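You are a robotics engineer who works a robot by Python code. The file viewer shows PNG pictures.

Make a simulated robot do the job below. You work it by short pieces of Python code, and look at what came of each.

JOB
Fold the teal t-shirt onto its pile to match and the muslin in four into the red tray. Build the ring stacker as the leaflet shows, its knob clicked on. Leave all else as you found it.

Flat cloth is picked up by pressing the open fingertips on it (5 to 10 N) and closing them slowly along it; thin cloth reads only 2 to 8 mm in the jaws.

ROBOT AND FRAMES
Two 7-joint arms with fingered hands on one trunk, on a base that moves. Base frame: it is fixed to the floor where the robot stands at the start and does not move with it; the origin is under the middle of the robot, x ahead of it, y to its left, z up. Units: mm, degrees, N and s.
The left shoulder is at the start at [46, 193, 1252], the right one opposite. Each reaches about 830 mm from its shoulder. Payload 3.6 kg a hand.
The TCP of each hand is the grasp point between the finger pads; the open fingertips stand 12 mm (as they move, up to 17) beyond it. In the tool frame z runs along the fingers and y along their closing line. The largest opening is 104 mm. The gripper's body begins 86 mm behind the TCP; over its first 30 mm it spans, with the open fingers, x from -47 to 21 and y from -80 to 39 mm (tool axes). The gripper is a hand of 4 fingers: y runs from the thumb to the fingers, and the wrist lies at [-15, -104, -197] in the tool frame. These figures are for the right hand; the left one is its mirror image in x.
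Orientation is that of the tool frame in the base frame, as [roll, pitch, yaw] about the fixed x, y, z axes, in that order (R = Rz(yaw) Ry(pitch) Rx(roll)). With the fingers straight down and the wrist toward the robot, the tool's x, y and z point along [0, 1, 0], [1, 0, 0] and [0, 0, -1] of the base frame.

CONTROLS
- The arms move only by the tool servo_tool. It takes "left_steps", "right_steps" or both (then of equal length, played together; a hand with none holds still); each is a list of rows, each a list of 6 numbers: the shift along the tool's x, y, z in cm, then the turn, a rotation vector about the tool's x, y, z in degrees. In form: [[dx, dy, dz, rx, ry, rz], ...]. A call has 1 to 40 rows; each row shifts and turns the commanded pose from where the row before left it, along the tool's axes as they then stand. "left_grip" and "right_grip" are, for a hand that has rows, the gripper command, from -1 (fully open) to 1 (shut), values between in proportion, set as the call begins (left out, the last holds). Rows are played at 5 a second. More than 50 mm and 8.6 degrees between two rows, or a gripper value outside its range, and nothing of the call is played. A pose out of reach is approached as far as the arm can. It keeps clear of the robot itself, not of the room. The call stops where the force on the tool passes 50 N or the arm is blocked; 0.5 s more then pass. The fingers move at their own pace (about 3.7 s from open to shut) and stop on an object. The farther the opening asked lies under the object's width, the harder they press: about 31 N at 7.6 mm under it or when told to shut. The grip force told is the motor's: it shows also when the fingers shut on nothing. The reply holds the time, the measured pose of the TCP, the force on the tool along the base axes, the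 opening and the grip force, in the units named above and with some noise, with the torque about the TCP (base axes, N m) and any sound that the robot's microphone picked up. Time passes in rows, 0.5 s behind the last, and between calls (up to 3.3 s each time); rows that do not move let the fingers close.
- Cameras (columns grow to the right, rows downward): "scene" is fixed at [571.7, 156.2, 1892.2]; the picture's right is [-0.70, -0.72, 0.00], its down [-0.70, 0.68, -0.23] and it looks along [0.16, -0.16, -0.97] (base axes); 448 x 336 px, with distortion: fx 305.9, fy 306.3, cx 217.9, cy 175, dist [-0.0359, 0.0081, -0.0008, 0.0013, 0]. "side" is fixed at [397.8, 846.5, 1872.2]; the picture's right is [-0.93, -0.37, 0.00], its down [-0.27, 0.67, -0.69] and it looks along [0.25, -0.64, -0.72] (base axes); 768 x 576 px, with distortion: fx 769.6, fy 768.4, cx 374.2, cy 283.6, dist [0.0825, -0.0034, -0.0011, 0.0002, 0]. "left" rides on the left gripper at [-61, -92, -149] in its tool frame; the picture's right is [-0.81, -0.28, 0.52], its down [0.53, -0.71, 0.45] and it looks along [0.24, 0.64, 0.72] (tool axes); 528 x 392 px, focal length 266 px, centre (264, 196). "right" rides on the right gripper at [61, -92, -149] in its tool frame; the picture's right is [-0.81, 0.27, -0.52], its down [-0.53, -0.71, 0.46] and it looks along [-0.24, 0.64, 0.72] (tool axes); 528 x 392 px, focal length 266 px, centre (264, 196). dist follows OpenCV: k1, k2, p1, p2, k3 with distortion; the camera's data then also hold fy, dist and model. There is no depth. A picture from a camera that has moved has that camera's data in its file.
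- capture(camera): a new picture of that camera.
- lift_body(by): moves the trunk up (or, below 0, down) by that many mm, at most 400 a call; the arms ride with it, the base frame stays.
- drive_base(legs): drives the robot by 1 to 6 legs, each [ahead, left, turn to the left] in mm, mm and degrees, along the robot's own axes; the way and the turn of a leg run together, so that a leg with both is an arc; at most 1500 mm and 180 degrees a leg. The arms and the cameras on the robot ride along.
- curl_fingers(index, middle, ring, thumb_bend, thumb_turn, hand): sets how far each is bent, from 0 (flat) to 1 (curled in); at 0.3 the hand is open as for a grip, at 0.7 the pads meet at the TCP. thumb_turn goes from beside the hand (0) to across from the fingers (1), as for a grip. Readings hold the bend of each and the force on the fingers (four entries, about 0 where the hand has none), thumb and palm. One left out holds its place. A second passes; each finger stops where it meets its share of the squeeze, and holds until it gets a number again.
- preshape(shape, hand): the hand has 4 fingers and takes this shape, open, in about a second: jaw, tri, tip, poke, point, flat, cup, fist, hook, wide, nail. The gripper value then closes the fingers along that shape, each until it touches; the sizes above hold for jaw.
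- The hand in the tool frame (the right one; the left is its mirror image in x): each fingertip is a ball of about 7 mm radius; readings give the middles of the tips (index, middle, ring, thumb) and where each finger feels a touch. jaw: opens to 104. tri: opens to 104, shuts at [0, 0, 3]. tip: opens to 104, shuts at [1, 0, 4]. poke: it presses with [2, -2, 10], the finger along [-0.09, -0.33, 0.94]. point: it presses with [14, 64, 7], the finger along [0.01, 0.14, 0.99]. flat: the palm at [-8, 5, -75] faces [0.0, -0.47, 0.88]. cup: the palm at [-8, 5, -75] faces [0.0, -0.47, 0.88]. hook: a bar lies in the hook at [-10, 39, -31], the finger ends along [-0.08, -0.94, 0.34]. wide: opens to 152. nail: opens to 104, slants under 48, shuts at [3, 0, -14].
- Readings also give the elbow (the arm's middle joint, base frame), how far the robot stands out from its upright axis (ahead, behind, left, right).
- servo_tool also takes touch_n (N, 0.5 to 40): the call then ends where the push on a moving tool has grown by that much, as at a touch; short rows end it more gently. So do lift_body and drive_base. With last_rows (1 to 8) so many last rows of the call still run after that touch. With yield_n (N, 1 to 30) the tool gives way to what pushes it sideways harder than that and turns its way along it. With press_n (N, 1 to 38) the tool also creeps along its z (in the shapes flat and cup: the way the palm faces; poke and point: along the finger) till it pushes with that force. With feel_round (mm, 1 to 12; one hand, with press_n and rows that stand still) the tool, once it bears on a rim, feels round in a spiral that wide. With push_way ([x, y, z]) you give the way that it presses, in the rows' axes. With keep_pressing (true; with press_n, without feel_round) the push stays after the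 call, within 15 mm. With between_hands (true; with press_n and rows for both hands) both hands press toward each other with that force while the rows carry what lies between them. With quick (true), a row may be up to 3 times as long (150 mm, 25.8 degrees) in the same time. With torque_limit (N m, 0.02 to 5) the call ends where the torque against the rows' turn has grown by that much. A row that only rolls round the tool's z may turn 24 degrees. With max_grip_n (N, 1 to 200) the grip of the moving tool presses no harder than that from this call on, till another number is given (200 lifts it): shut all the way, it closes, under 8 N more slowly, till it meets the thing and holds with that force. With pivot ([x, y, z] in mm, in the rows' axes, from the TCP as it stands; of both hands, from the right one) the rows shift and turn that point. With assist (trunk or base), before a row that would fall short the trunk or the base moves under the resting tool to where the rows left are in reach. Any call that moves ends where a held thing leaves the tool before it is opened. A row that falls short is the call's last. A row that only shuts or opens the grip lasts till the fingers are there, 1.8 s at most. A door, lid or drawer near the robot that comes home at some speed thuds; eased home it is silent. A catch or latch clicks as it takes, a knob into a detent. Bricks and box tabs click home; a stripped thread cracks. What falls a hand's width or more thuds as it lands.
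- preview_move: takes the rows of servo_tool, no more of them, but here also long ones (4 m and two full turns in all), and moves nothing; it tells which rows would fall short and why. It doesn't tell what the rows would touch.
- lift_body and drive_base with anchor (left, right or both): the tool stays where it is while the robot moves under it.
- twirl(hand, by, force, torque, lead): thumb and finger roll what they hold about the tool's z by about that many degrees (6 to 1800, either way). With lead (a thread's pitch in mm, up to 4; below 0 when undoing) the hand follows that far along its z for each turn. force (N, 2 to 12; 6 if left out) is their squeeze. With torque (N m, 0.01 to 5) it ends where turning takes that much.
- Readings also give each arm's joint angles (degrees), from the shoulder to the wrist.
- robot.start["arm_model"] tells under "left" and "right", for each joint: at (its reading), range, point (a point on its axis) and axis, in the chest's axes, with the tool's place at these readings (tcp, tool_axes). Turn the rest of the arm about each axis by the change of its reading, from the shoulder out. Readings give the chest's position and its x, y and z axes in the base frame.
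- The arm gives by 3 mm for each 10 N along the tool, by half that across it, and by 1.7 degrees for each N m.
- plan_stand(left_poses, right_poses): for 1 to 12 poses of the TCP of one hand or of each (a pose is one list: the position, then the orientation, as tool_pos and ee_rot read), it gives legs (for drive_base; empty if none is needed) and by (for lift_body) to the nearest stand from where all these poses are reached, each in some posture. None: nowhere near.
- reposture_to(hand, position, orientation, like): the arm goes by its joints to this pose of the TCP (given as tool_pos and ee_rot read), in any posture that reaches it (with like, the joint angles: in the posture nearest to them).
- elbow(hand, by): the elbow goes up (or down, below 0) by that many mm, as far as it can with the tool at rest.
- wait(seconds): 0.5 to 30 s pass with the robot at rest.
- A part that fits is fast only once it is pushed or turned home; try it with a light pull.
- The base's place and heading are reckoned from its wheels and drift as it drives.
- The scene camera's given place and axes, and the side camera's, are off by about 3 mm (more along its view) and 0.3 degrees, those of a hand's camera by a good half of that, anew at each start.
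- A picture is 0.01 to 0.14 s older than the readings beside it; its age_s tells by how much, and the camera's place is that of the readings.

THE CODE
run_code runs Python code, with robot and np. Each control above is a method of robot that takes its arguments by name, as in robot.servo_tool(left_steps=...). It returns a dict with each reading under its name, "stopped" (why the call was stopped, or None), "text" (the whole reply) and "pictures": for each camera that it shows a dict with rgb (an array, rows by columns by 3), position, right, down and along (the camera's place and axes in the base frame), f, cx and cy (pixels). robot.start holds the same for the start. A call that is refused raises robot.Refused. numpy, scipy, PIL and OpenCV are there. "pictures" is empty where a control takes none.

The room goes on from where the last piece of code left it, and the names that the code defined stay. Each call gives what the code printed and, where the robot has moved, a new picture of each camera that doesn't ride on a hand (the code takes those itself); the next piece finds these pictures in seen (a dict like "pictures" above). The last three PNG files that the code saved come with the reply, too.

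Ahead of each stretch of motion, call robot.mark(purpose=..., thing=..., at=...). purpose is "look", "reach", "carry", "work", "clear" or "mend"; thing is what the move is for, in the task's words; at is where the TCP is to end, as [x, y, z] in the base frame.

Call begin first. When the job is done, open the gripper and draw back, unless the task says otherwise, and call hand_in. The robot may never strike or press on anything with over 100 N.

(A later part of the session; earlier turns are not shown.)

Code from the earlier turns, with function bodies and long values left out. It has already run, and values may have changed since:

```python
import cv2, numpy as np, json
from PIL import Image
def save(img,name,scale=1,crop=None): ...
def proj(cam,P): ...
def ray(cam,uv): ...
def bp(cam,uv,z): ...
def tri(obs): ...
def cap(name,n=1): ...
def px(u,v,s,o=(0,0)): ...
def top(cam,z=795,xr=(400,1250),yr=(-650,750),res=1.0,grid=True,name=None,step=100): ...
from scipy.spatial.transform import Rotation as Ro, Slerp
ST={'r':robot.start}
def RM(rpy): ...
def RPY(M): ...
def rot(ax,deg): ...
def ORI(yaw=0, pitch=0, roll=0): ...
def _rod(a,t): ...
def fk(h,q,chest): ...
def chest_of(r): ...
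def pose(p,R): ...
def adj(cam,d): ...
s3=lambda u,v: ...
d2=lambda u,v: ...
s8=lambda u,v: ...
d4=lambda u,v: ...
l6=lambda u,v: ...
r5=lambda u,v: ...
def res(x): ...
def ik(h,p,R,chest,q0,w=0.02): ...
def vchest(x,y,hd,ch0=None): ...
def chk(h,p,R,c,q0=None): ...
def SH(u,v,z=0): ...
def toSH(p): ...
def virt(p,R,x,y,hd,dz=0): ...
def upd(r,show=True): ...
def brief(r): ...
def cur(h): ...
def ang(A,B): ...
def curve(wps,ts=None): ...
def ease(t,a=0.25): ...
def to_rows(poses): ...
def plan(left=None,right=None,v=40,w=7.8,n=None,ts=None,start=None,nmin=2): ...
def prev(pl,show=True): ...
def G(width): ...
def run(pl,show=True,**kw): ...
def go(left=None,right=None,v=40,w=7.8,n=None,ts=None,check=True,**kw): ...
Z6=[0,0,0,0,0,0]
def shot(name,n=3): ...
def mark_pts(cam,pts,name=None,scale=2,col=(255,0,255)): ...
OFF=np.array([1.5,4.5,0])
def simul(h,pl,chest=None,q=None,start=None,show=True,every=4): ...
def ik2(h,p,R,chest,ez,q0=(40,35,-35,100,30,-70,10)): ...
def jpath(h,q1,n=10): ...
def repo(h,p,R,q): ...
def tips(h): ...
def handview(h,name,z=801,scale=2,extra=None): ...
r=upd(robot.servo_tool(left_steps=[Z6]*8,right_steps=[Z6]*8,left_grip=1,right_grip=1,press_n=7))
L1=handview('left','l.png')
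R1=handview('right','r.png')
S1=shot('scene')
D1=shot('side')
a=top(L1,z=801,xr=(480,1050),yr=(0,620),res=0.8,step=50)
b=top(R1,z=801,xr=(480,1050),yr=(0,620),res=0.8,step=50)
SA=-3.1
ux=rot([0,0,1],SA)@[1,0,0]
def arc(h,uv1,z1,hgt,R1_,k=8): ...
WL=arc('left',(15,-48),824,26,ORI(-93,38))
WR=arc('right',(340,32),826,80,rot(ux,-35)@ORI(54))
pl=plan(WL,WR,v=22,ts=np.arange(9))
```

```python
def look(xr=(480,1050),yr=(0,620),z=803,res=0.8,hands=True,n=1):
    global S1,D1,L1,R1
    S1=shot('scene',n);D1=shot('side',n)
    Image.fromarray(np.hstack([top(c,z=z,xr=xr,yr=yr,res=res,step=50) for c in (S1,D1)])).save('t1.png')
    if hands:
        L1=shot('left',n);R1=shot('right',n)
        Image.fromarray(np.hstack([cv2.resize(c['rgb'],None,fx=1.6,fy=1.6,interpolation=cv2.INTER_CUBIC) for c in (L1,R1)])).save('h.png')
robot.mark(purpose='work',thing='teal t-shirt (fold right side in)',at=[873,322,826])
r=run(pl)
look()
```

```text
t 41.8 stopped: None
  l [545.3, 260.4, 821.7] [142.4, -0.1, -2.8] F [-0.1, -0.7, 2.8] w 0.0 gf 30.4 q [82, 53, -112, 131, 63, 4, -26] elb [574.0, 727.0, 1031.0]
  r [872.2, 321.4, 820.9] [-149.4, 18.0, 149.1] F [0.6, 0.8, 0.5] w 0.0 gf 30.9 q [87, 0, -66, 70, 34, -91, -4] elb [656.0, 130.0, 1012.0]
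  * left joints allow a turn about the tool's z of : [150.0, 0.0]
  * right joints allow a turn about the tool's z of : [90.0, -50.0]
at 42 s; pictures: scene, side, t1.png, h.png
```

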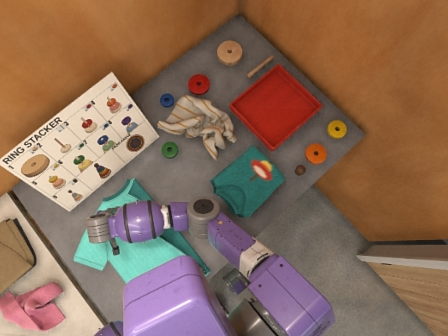

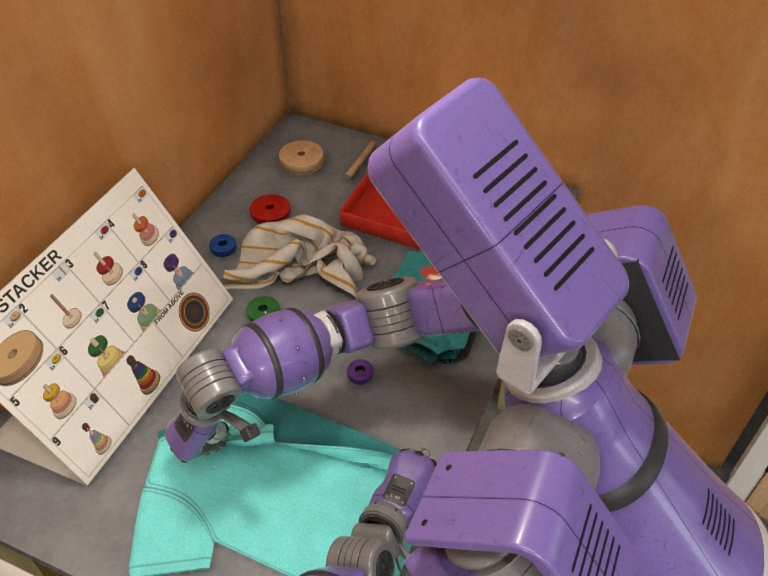

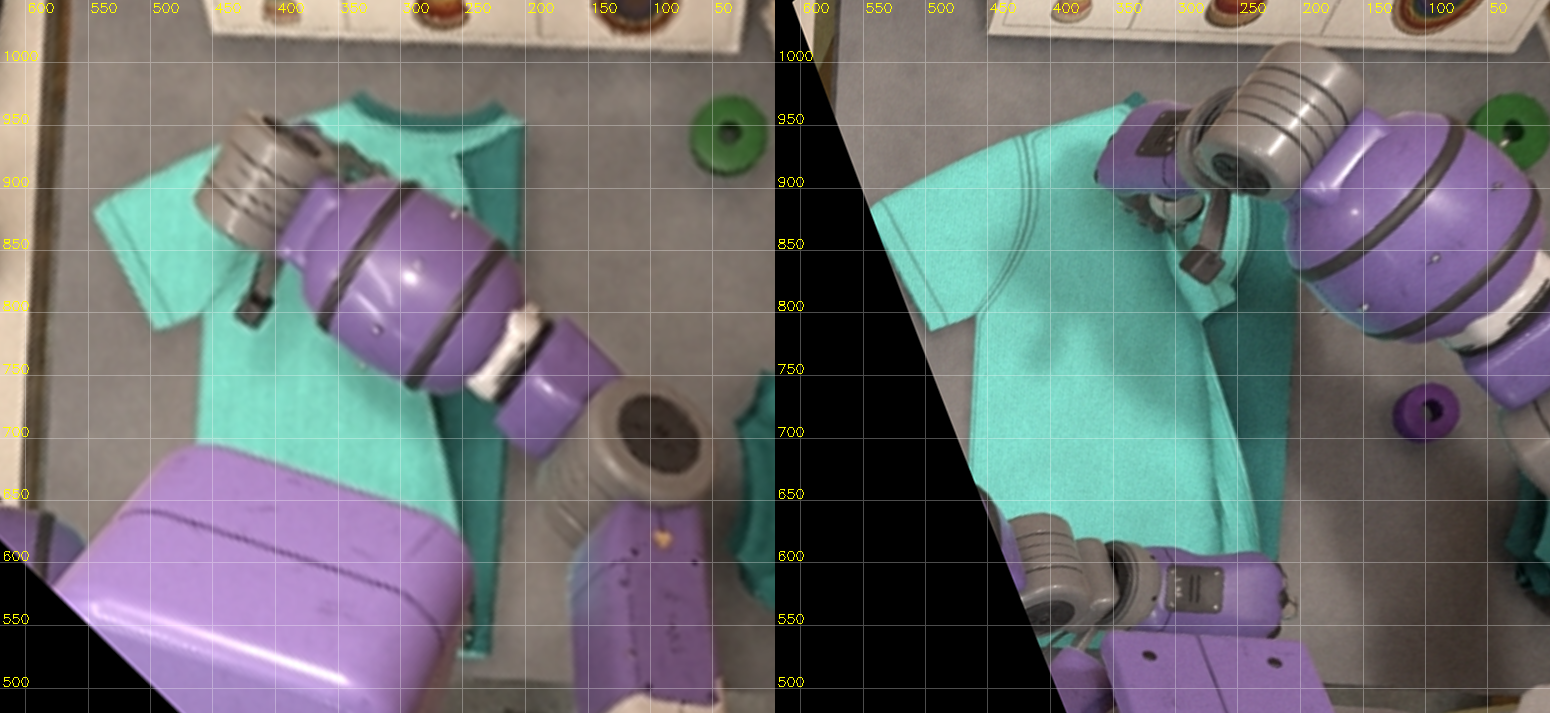

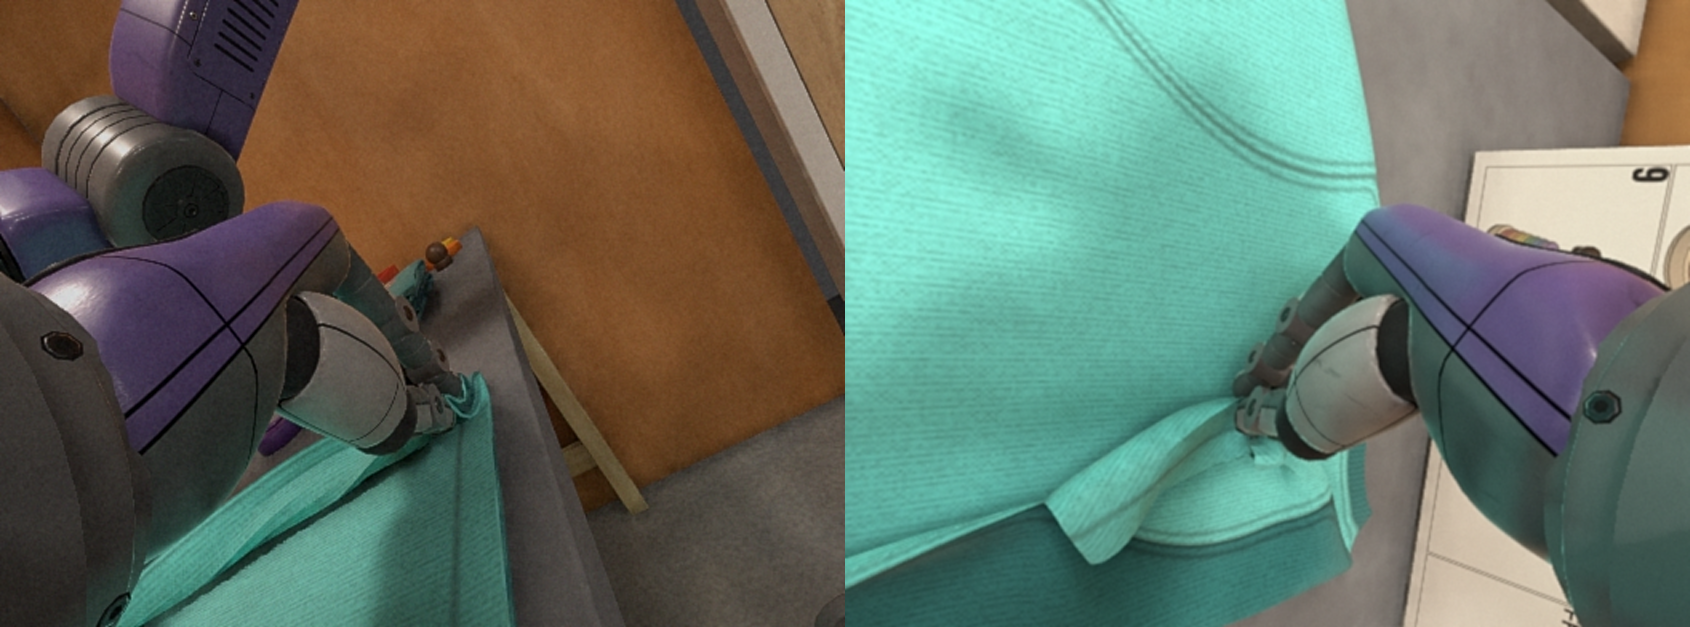

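```python
robot.mark(purpose='clear',thing='teal t-shirt',at=[860,370,880])
pL,RL=cur('left');pR,RR=cur('right');uL=toSH(pL);uR=toSH(pR)
r=go(left=[(SH(uL[0],uL[1]+4,827),ORI(-93,25)),(SH(uL[0],uL[1]+25,826),ORI(-93,12)),(SH(uL[0]+3,uL[1]+52,826),ORI(-93,0)),(SH(uL[0]+40,uL[1]+90,880),ORI(-80,0))],
     right=[(pR+[0,2,5],RR),(pR+[0,15,8],RR),(pR+[0,32,20],rot(ux,-25)@ORI(54)),(pR+[-40,45,75],rot(ux,-10)@ORI(54))],ts=[0,4,7,10,15],n=18,left_grip=G(28),right_grip=G(28))
look()
```

```text
rows 18 left hand would fall short: row 11, 12, 13, 14, 15, 17 (row 11: joint 4 at its end (1 is at the shoulder); short by 6.0 mm and 2.0 degrees; the last pose is in reach with the trunk moved by 50.0 mm; with assist the robot looks for a place from which the rows are in reach)
Traceback (most recent call last):
  File "code21", line 4, in <module>
    r=go(left=[(SH(uL[0],uL[1]+4,827),ORI(-93,25)),(SH(uL[0],uL[1]+25,826),ORI(-93,12)),(SH(uL[0]+3,uL[1]+52,826),ORI(-93,0)),(SH(uL[0]+40,uL[1]+90,880),ORI(-80,0))],
  File "code11", line 67, in go
    prev(pl);raise RuntimeError('would fall short')
             ^^^^^^^^^^^^^^^^^^^^^^^^^^^^^^^^^^^^^^
RuntimeError: would fall short
at 42 s; pictures: scene, side
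```

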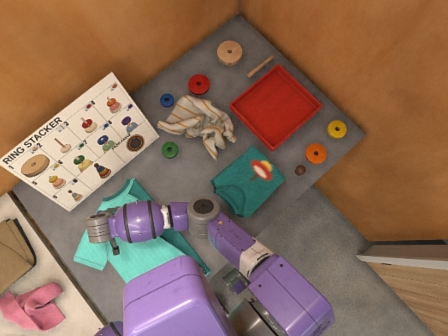

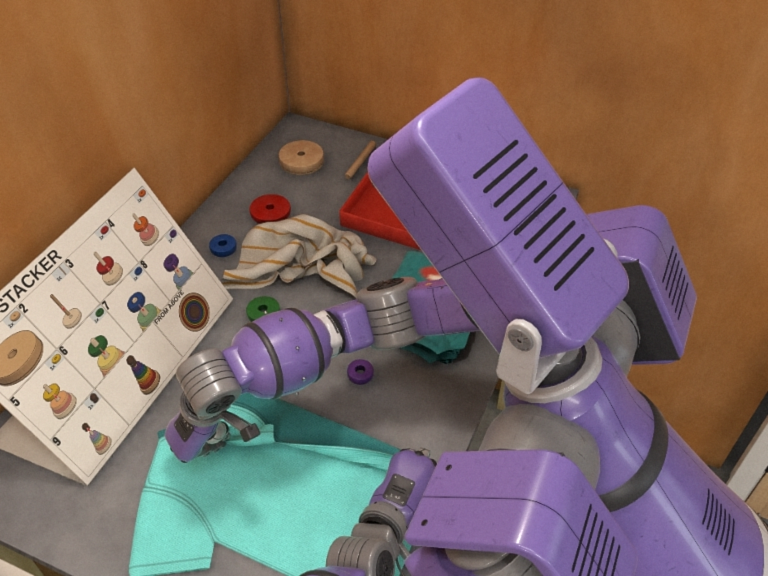

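```python
pl=plan(left=[(SH(uL[0],uL[1]+4,828),ORI(-93,28)),(SH(uL[0]+2,uL[1]+25,827),ORI(-93,24)),(SH(uL[0]+10,uL[1]+50,828),ORI(-93,22)),(SH(uL[0]+110,uL[1]+110,875),ORI(-80,18))],
     right=[(pR+[0,2,5],RR),(pR+[0,15,8],RR),(pR+[0,32,20],rot(ux,-25)@ORI(54)),(pR+[-30,10,85],rot(ux,0)@ORI(54))],ts=[0,4,7,10,17],n=19)
print(max(np.linalg.norm(r[3:]) for v in pl.values() for r in v))
if prev(pl):
    r=run(pl,left_grip=G(28),right_grip=G(28))
    look()
```

```text
4.260651629072682
rows 19 every row is in reach
t 45.9 stopped: None
  l [661.8, 363.9, 874.3] [161.7, 0.2, 9.7] F [-0.2, -0.4, 0.9] w 27.5 gf 0.1 q [82, 70, -81, 135, 83, -28, -24] elb [526.0, 780.0, 1087.0]
  r [842.4, 331.7, 906.1] [179.9, 0.1, 143.9] F [-0.3, -0.1, -0.1] w 25.7 gf 0.0 q [77, 16, -46, 100, 50, -82, 0] elb [622.0, 40.0, 978.0]
  * left joints allow a turn about the tool's z of : [220.0, 0.0]
  * right joints allow a turn about the tool's z of : [180.0, -110.0]
at 46 s; pictures: scene, side, t1.png, h.png
```

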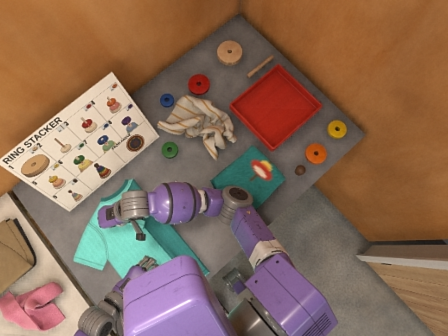

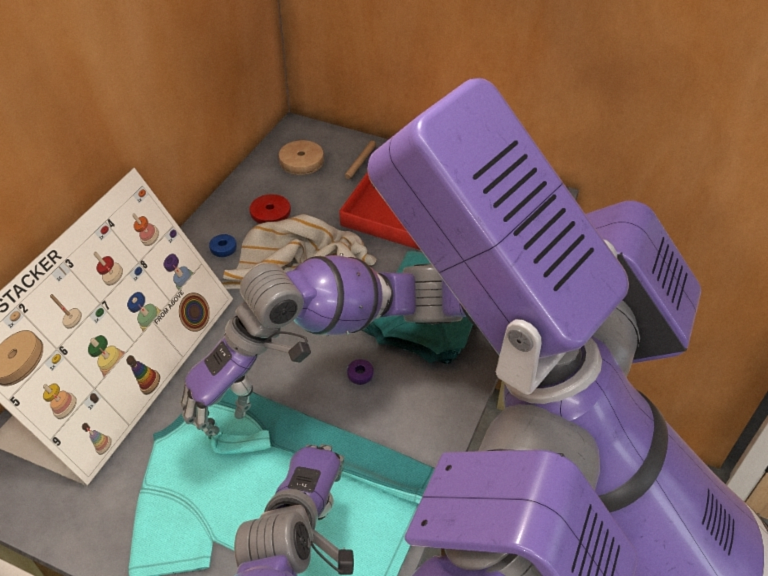

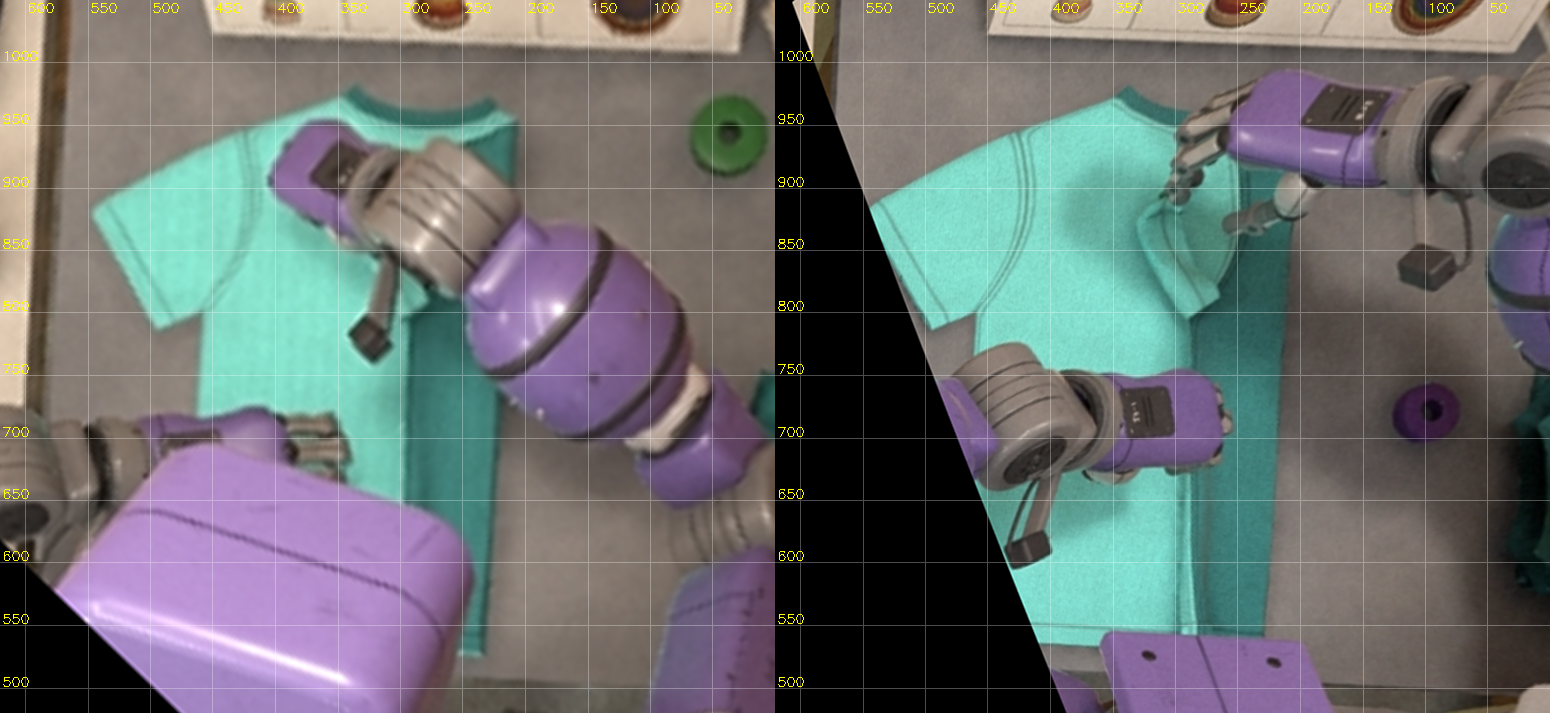

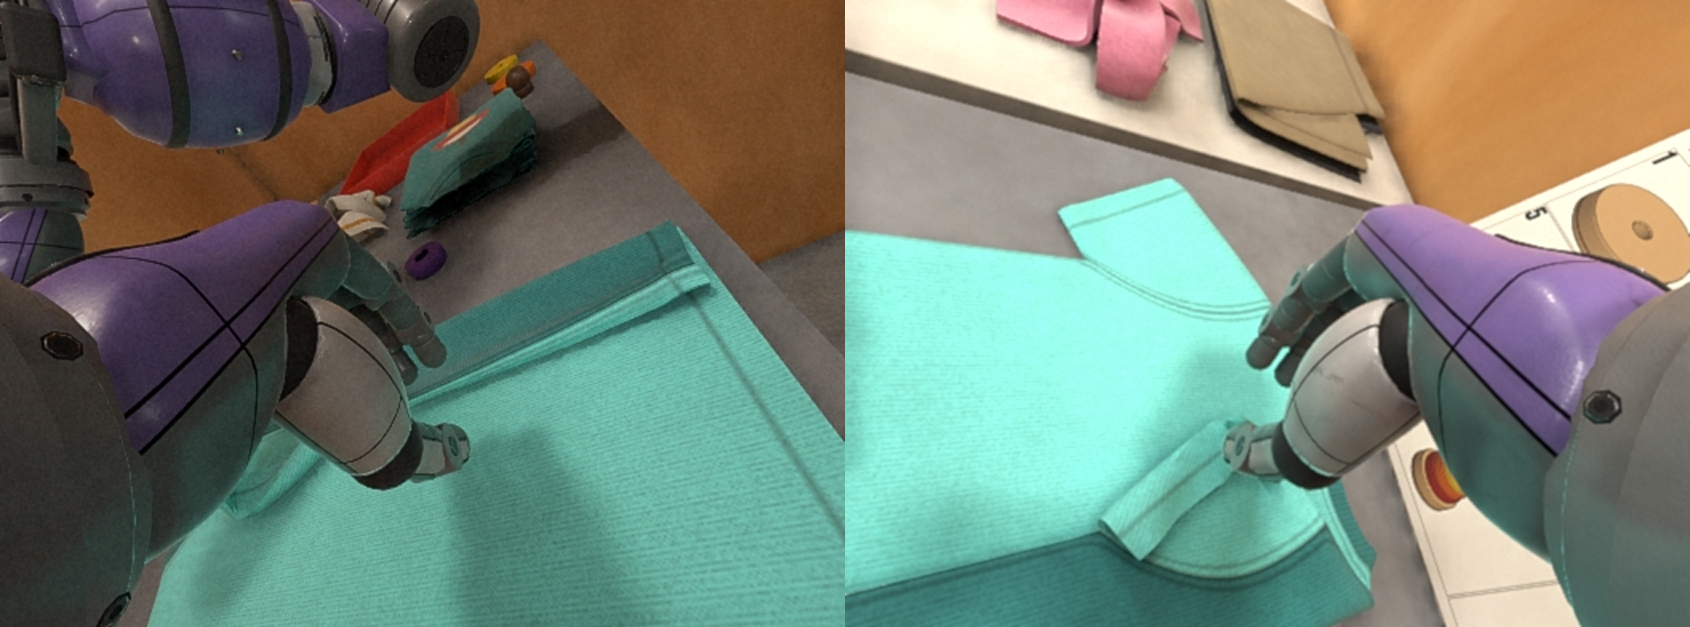

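```python
h16=lambda u,v,r=0:px(u-(845 if r else 0),v,1.6)
for n,uv in [('sl1',(1171,178)),('sl2',(1058,209)),('pit',(1083,259))]:
    p=bp(R1,h16(*uv,1),802);print(n,p.round(),toSH(p).round())
for n,uv in [('hemfold',(674,221)),('flapedge',(712,285))]:
    p=bp(L1,h16(*uv),803);print(n,p.round(),toSH(p).round())
# left sleeve corner at (u,v)=(338,260); cuff dir, shoulder dir
cu=np.array([245-338,203-260.]);cu/=np.linalg.norm(cu);inw=np.array([-cu[1],cu[0]]);print(cu,inw)
g=np.array([338,260])+22*cu+23*inw;yawL=np.degrees(np.arctan2(inw[1],inw[0]))+SA;print(g,yawL)
Lg=(SH(g[0],g[1],822),ORI(yawL));Rg=(SH(16,143,822),ORI(87))
pl=plan(left=[([740,470,885],ORI(-68,10)),([840,515,870],ORI(yawL)),(Lg[0]+[0,0,18],Lg[1]),Lg],
        right=[([760,270,905],ORI(60)),([620,330,880],ORI(80)),(Rg[0]+[0,-8,20],Rg[1]),Rg],ts=[0,4,8,12,13.5])
prev(pl);simul('left',pl);simul('right',pl);
```

```text
sl1 [880. 555. 802.] [335. 265.]
sl2 [789. 505. 802.] [247. 210.]
pit [802. 465. 802.] [262. 171.]
hemfold [525. 229. 803.] [ -2. -80.]
flapedge [533. 295. 803.] [  2. -13.]
[-0.85260125 -0.52256206] [ 0.52256206 -0.85260125]
[331.26169978 228.89380592] -61.59573328079582
rows 21 every row is in reach
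l 0 [663. 367. 875.] [ 82.  70. -81. 135.  84. -28. -25.] 0.0 [ 524.  781. 1089.]
l 4 [699. 427. 883.] [ 84.  77. -78. 131.  96. -31. -33.] 0.0 [ 499.  797. 1115.]
l 8 [779. 492. 882.] [ 90.  74. -76. 116. 100. -42. -33.] 0.0 [ 518.  790. 1116.]
l 12 [851. 517. 865.] [ 94.  63. -76.  97.  98. -51. -33.] 0.0 [ 568.  761. 1102.]
l 16 [875. 519. 838.] [ 92.  59. -76.  89.  99. -50. -39.] 0.0 [ 584.  746. 1088.]
l 20 [875. 519. 822.] [ 91.  58. -77.  87.  99. -48. -41.] 0.0 [ 585.  743. 1081.]
r 0 [841. 329. 906.] [ 77.  16. -46. 100.  50. -82.   0.] 0.0 [621.  38. 978.]
r 4 [807. 285. 906.] [ 73.  25. -43. 110.  56. -84.  -2.] 0.0 [595.  -6. 970.]
r 8 [710. 282. 900.] [ 65.  32. -43. 128.  59. -86.  -2.] 0.0 [556. -39. 955.]
r 12 [600. 354. 873.] [ 60.  24. -58. 138.  49. -88.   1.] 0.0 [545.   7. 920.]
r 16 [555. 444. 840.] [ 58.   9. -71. 129.  37. -87.   2.] 0.0 [543.  87. 896.]
r 20 [555. 450. 822.] [ 57.   9. -73. 126.  35. -84.   0.] 0.0 [536.  87. 892.]
at 46 s; pictures: scene, side
```

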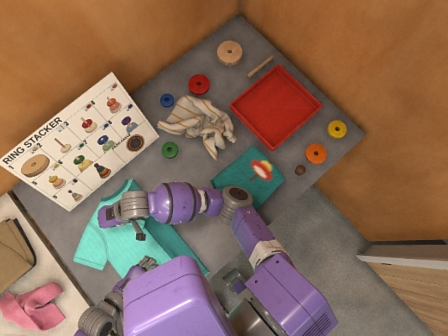

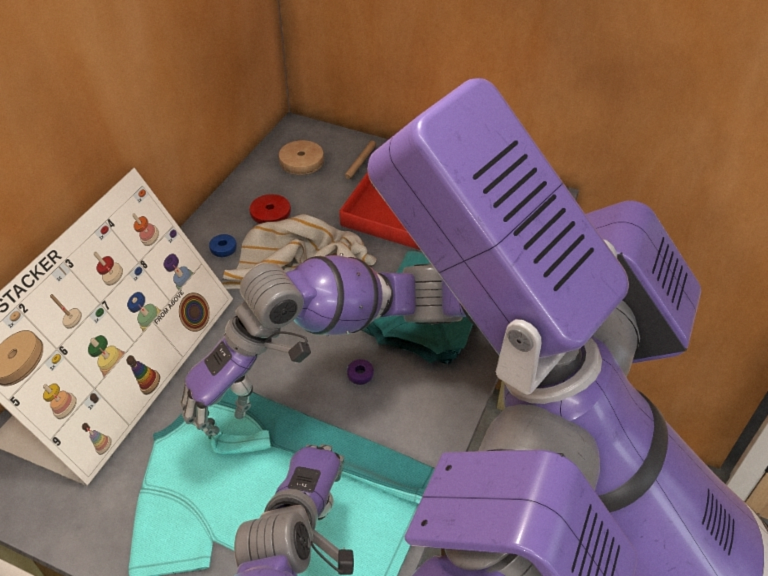

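```python
Lg=(SH(330,232.5,822),ORI(yawL));Rg=(SH(17,144,822),ORI(87))
robot.mark(purpose='reach',thing='teal t-shirt (left hem corner and left sleeve)',at=list(map(float,Rg[0])))
upd(robot.elbow(hand='right',by=60))
pl=plan(left=[([740,470,885],ORI(-68,10)),([840,515,870],ORI(yawL)),(Lg[0]+[0,0,18],Lg[1]),Lg],
        right=[([760,270,905],ORI(60)),([620,330,880],ORI(80)),(Rg[0]+[0,-8,20],Rg[1]),Rg],ts=[0,4,8,12,13.5])
ok=prev(pl);q,_=simul('right',pl)
if ok and fk('right',q,chest_of(ST['r']))[2][3][2]>925:
    r=run(pl,left_grip=G(20),right_grip=G(20))
    print(tips('left').round(),tips('right').round())
    L1=handview('left','l.png');R1=handview('right','r.png')
```

```text
t 46.9 stopped: None
  l [661.6, 363.9, 874.2] [161.8, 0.2, 9.7] F [-0.2, -0.4, 0.7] w 27.5 gf 0.0 q [82, 70, -81, 135, 83, -28, -24] elb [526.0, 780.0, 1087.0]
  r [842.0, 332.0, 905.8] [180.0, 0.1, 144.0] F [-0.2, -0.2, -0.3] w 25.7 gf 0.1 q [91, 24, -65, 100, 60, -69, 10] elb [643.0, 0.0, 1037.0]
rows 21 every row is in reach
r 0 [841. 330. 906.] [ 90.  25. -65. 100.  60. -69.  10.] 0.0 [ 642.   -3. 1037.]
r 4 [806. 285. 906.] [ 88.  35. -63. 110.  64. -69.   7.] 0.0 [ 614.  -50. 1036.]
r 8 [710. 282. 900.] [ 83.  42. -64. 128.  65. -69.   7.] 0.0 [ 582.  -83. 1030.]
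r 12 [600. 354. 873.] [ 78.  31. -74. 138.  53. -74.  12.] 0.0 [595. -29. 986.]
r 16 [556. 445. 840.] [ 74.  13. -84. 128.  42. -75.  15.] 0.0 [605.  67. 950.]
r 20 [556. 451. 822.] [ 73.  12. -86. 126.  40. -73.  14.] 0.0 [599.  69. 943.]
t 51.3 stopped: None
  l [873.2, 522.8, 822.9] [-179.8, -0.3, 28.5] F [0.2, -0.1, 0.2] w 20.2 gf 0.1 q [91, 59, -78, 88, 100, -48, -41] elb [583.0, 746.0, 1085.0]
  r [556.5, 451.5, 821.6] [179.9, -0.2, 176.9] F [-0.1, -0.2, 0.1] w 20.9 gf 0.0 q [73, 12, -86, 126, 40, -73, 14] elb [600.0, 68.0, 944.0]
  * left joints allow a turn about the tool's z of : [130.0, -200.0]
  * right joints allow a turn about the tool's z of : [70.0, -140.0]
[[876. 506. 819.]
 [891. 513. 819.]
 [906. 520. 823.]
 [864. 538. 819.]] [[552. 469. 818.]
 [569. 468. 817.]
 [586. 468. 821.]
 [556. 434. 819.]]
at 51 s; pictures: scene, side, l.png, r.png
```

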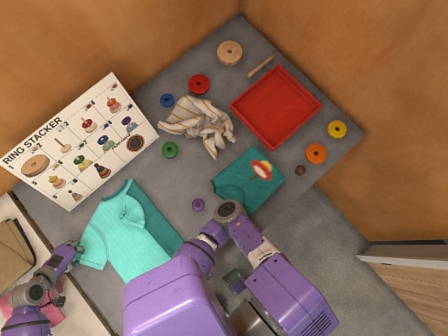

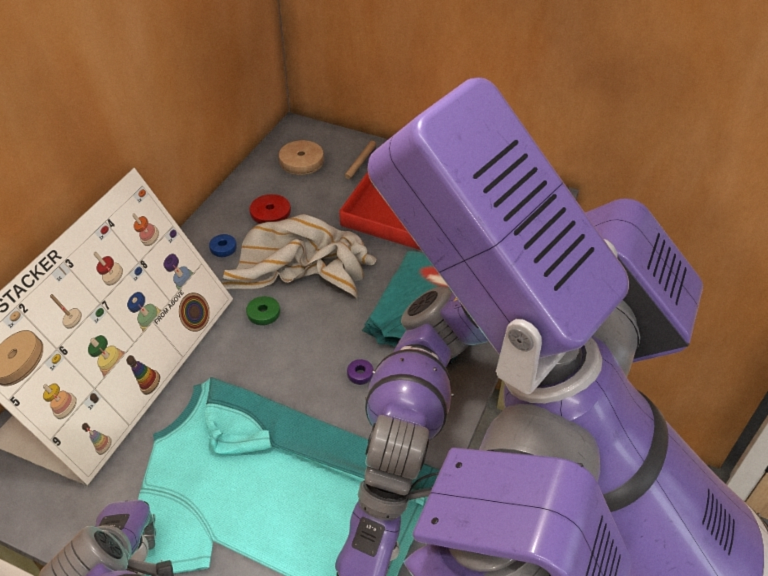

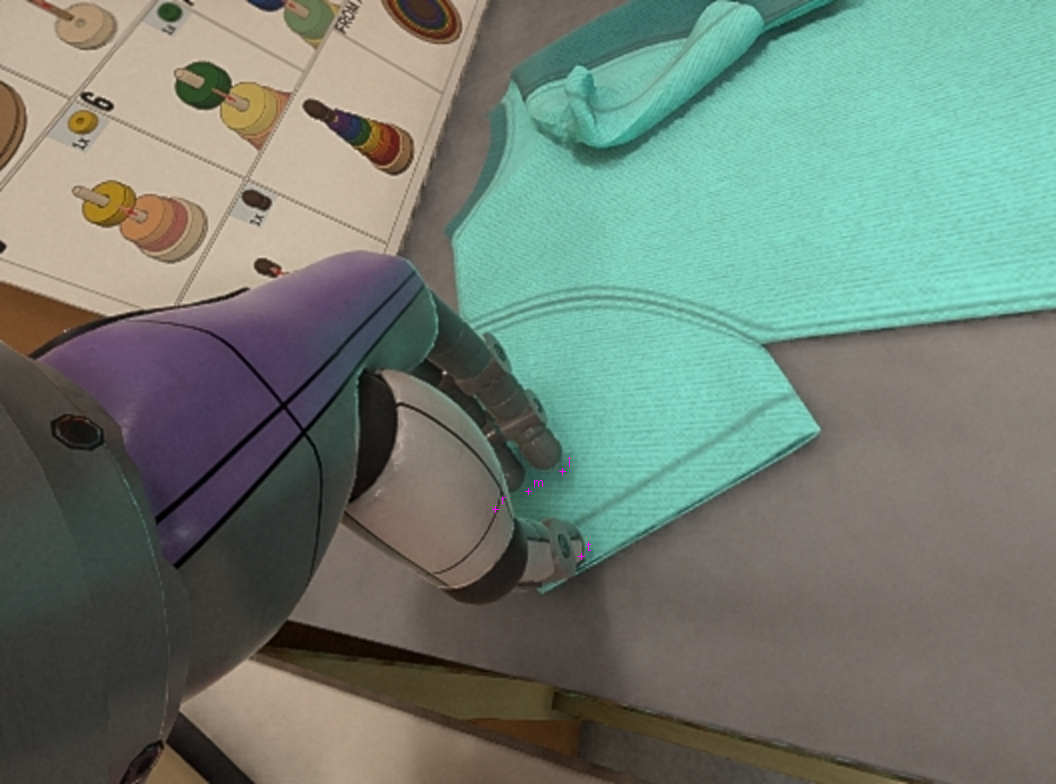

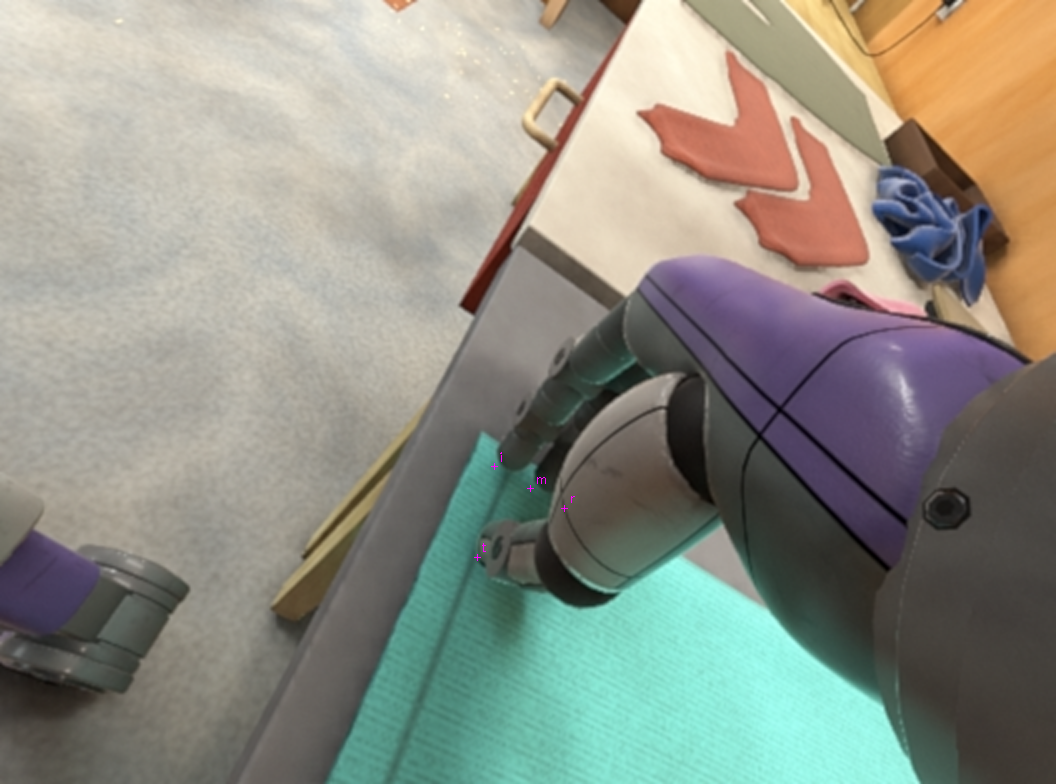

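```python
def pinch(dl=None,dr=None,n=7,k=4,kc=6):
    a={};b={}
    if dl is not None: a['left_steps']=[list(map(float,np.r_[np.array(dl)/10,0,0,0]))]+[Z6]*k;b.update(left_steps=[Z6]*kc,left_grip=1)
    if dr is not None: a['right_steps']=[list(map(float,np.r_[np.array(dr)/10,0,0,0]))]+[Z6]*k;b.update(right_steps=[Z6]*kc,right_grip=1)
    r=upd(robot.servo_tool(**a,press_n=n))
    if r['stopped']: return r
    return upd(robot.servo_tool(**b,press_n=n))
robot.mark(purpose='work',thing='teal t-shirt (pinch left side)',at=[556,453,813])
r=pinch([0,2,5],[2,2,4])
print(tips('left').round(),tips('right').round())
look()
```

```text
t 52.8 stopped: None
  l [874.6, 521.2, 813.3] [180.0, -0.4, 28.6] F [-0.8, 0.9, 7.8] w 18.5 gf 0.0 q [90, 58, -78, 87, 99, -47, -41] elb [585.0, 743.0, 1079.0]
  r [554.4, 454.1, 814.1] [179.9, -0.1, 176.9] F [-0.1, -1.1, 8.0] w 19.1 gf 0.1 q [72, 12, -86, 124, 39, -72, 14] elb [596.0, 70.0, 941.0]
  * left_mean force : [-0.41, 0.78, 5.87]
  * right_mean force : [0.36, -0.84, 6.55]
  * left joints allow a turn about the tool's z of : [130.0, -200.0]
  * right joints allow a turn about the tool's z of : [90.0, -140.0]
t 55.5 stopped: None
  l [874.4, 520.8, 813.2] [180.0, -0.4, 28.5] F [-0.3, -0.3, 7.1] w 0.0 gf 31.5 q [90, 58, -77, 87, 99, -47, -41] elb [584.0, 743.0, 1079.0]
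  r [555.0, 454.1, 814.2] [179.7, 0.0, 176.8] F [0.6, -2.0, 9.3] w 0.0 gf 30.5 q [72, 12, -86, 124, 38, -72, 14] elb [596.0, 69.0, 941.0]
  * left_mean force : [-0.9, -0.17, 6.44]
  * right_mean force : [0.52, -0.77, 6.8]
  * left joints allow a turn about the tool's z of : [130.0, -200.0]
  * right joints allow a turn about the tool's z of : [90.0, -140.0]
[[870. 516. 809.]
 [887. 523. 810.]
 [897. 535. 813.]
 [873. 526. 811.]] [[549. 459. 810.]
 [563. 458. 810.]
 [582. 453. 815.]
 [555. 445. 811.]]
at 55 s; pictures: scene, side, t1.png, h.png
```

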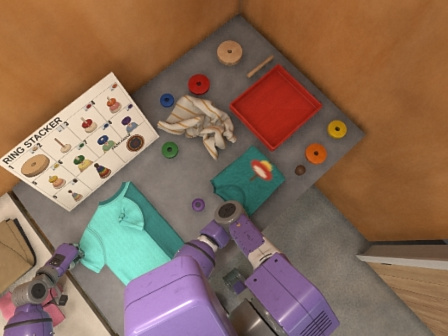

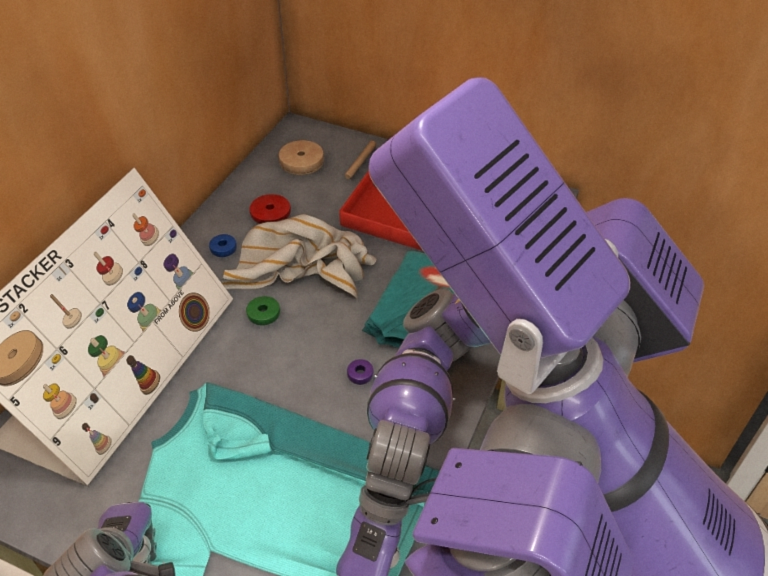

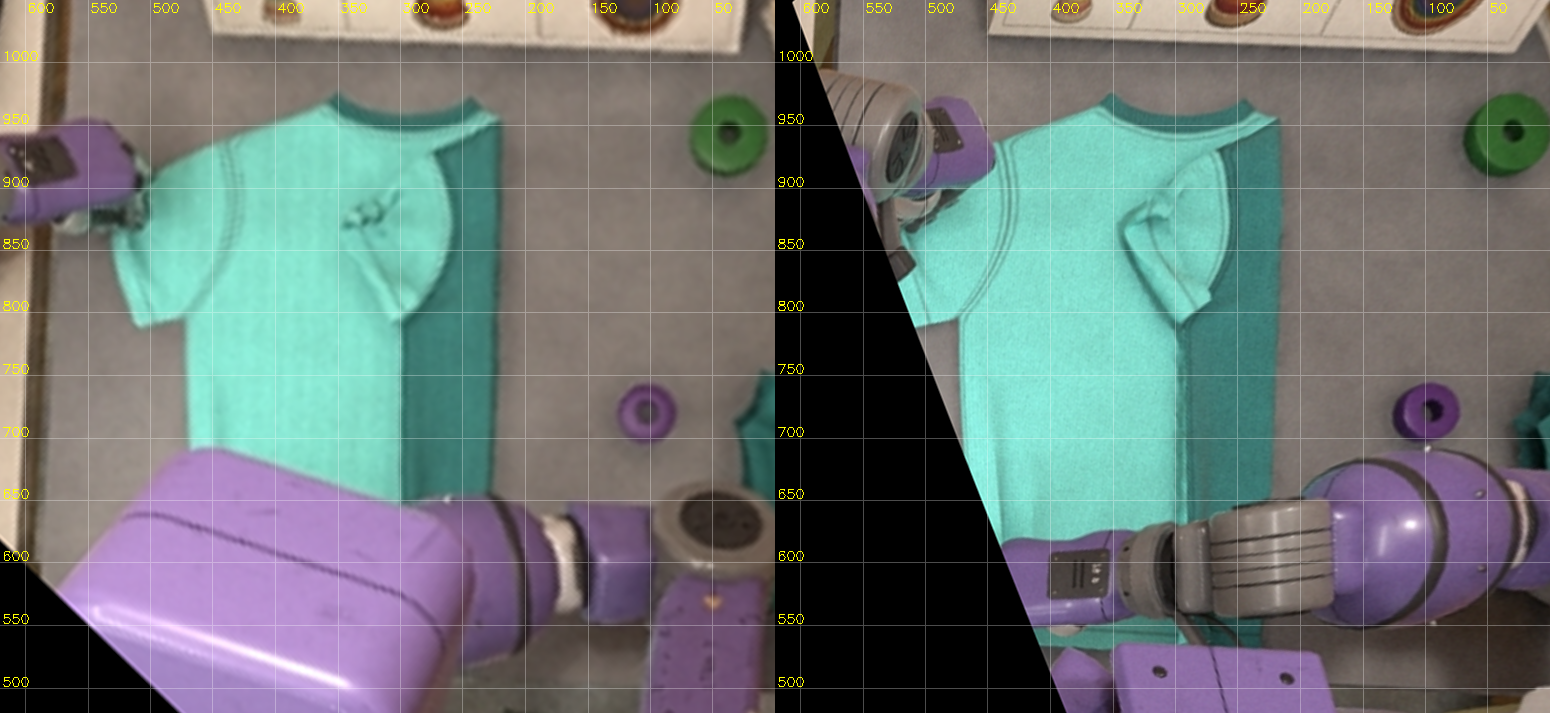

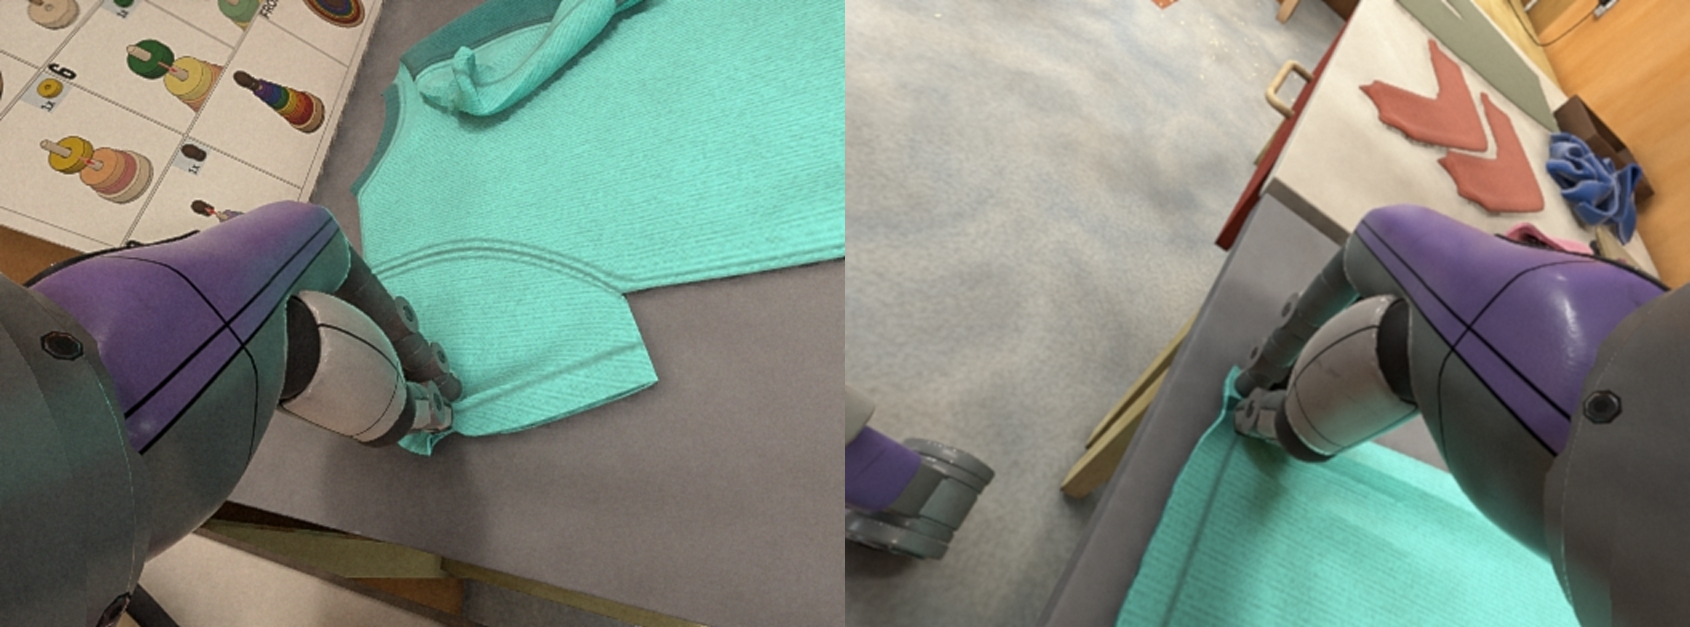

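```python
SO=np.array([530,309.0])+OFF[:2];SA=-1.6;ux=rot([0,0,1],SA)@[1,0,0]
uL=toSH(cur('left')[0]);uR=toSH(cur('right')[0]);print(uL,uR)
WR=arc('right',(uR[0],196-uR[1]),828,28,ORI(87,35));WL=arc('left',(uL[0]+4,196-uL[1]),836,78,rot(ux,35)@ORI(yawL))
pl=plan(WL,WR,v=22,ts=np.arange(9))
ok=prev(pl);simul('left',pl,every=8);simul('right',pl,every=8);
if ok:
    robot.mark(purpose='work',thing='teal t-shirt (fold left side in)',at=list(map(float,WL[-1][0])))
    r=run(pl);look()
```

```text
[336.97815274 216.79350677] [ 19.5650553  141.20134068]
rows 23 every row is in reach
l 0 [874. 521. 815.] [ 90.  58. -77.  87.  99. -47. -41.] 0.0 [ 584.  742. 1080.]
l 8 [874. 454. 892.] [104.  50. -81.  98.  80. -62. -13.] 0.0 [ 629.  711. 1114.]
l 16 [872. 302. 874.] [109.  18. -90.  84.  67. -76.   6.] 0.0 [ 706.  553. 1117.]
l 22 [872. 283. 836.] [107.   9. -94.  75.  63. -77.   6.] 0.0 [ 708.  509. 1102.]
r 0 [555. 454. 815.] [ 72.  12. -86. 125.  38. -72.  14.] 0.0 [595.  68. 941.]
r 8 [554. 430. 844.] [ 69.  25. -83. 134.  38. -59.  11.] 0.0 [572.   4. 943.]
r 16 [553. 374. 841.] [ 65.  47. -86. 137.  44. -26.  -5.] 0.0 [513. -98. 979.]
r 22 [553. 368. 828.] [ 69.  50. -95. 132.  50. -10. -13.] 0.0 [ 514. -110.  995.]
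t 60.4 stopped: None
  l [871.7, 284.0, 831.9] [-149.0, -16.4, 23.9] F [-0.6, 0.3, -1.2] w 0.0 gf 30.8 q [106, 10, -94, 75, 63, -77, 6] elb [707.0, 510.0, 1098.0]
  r [553.4, 367.2, 824.7] [145.3, -0.1, 177.0] F [-0.6, -1.7, -0.3] w 0.0 gf 31.1 q [68, 50, -94, 132, 52, -10, -15] elb [512.0, -110.0, 993.0]
  * left joints allow a turn about the tool's z of : [50.0, -110.0]
  * right joints allow a turn about the tool's z of : [60.0, -140.0]
at 61 s; pictures: scene, side, t1.png, h.png
```

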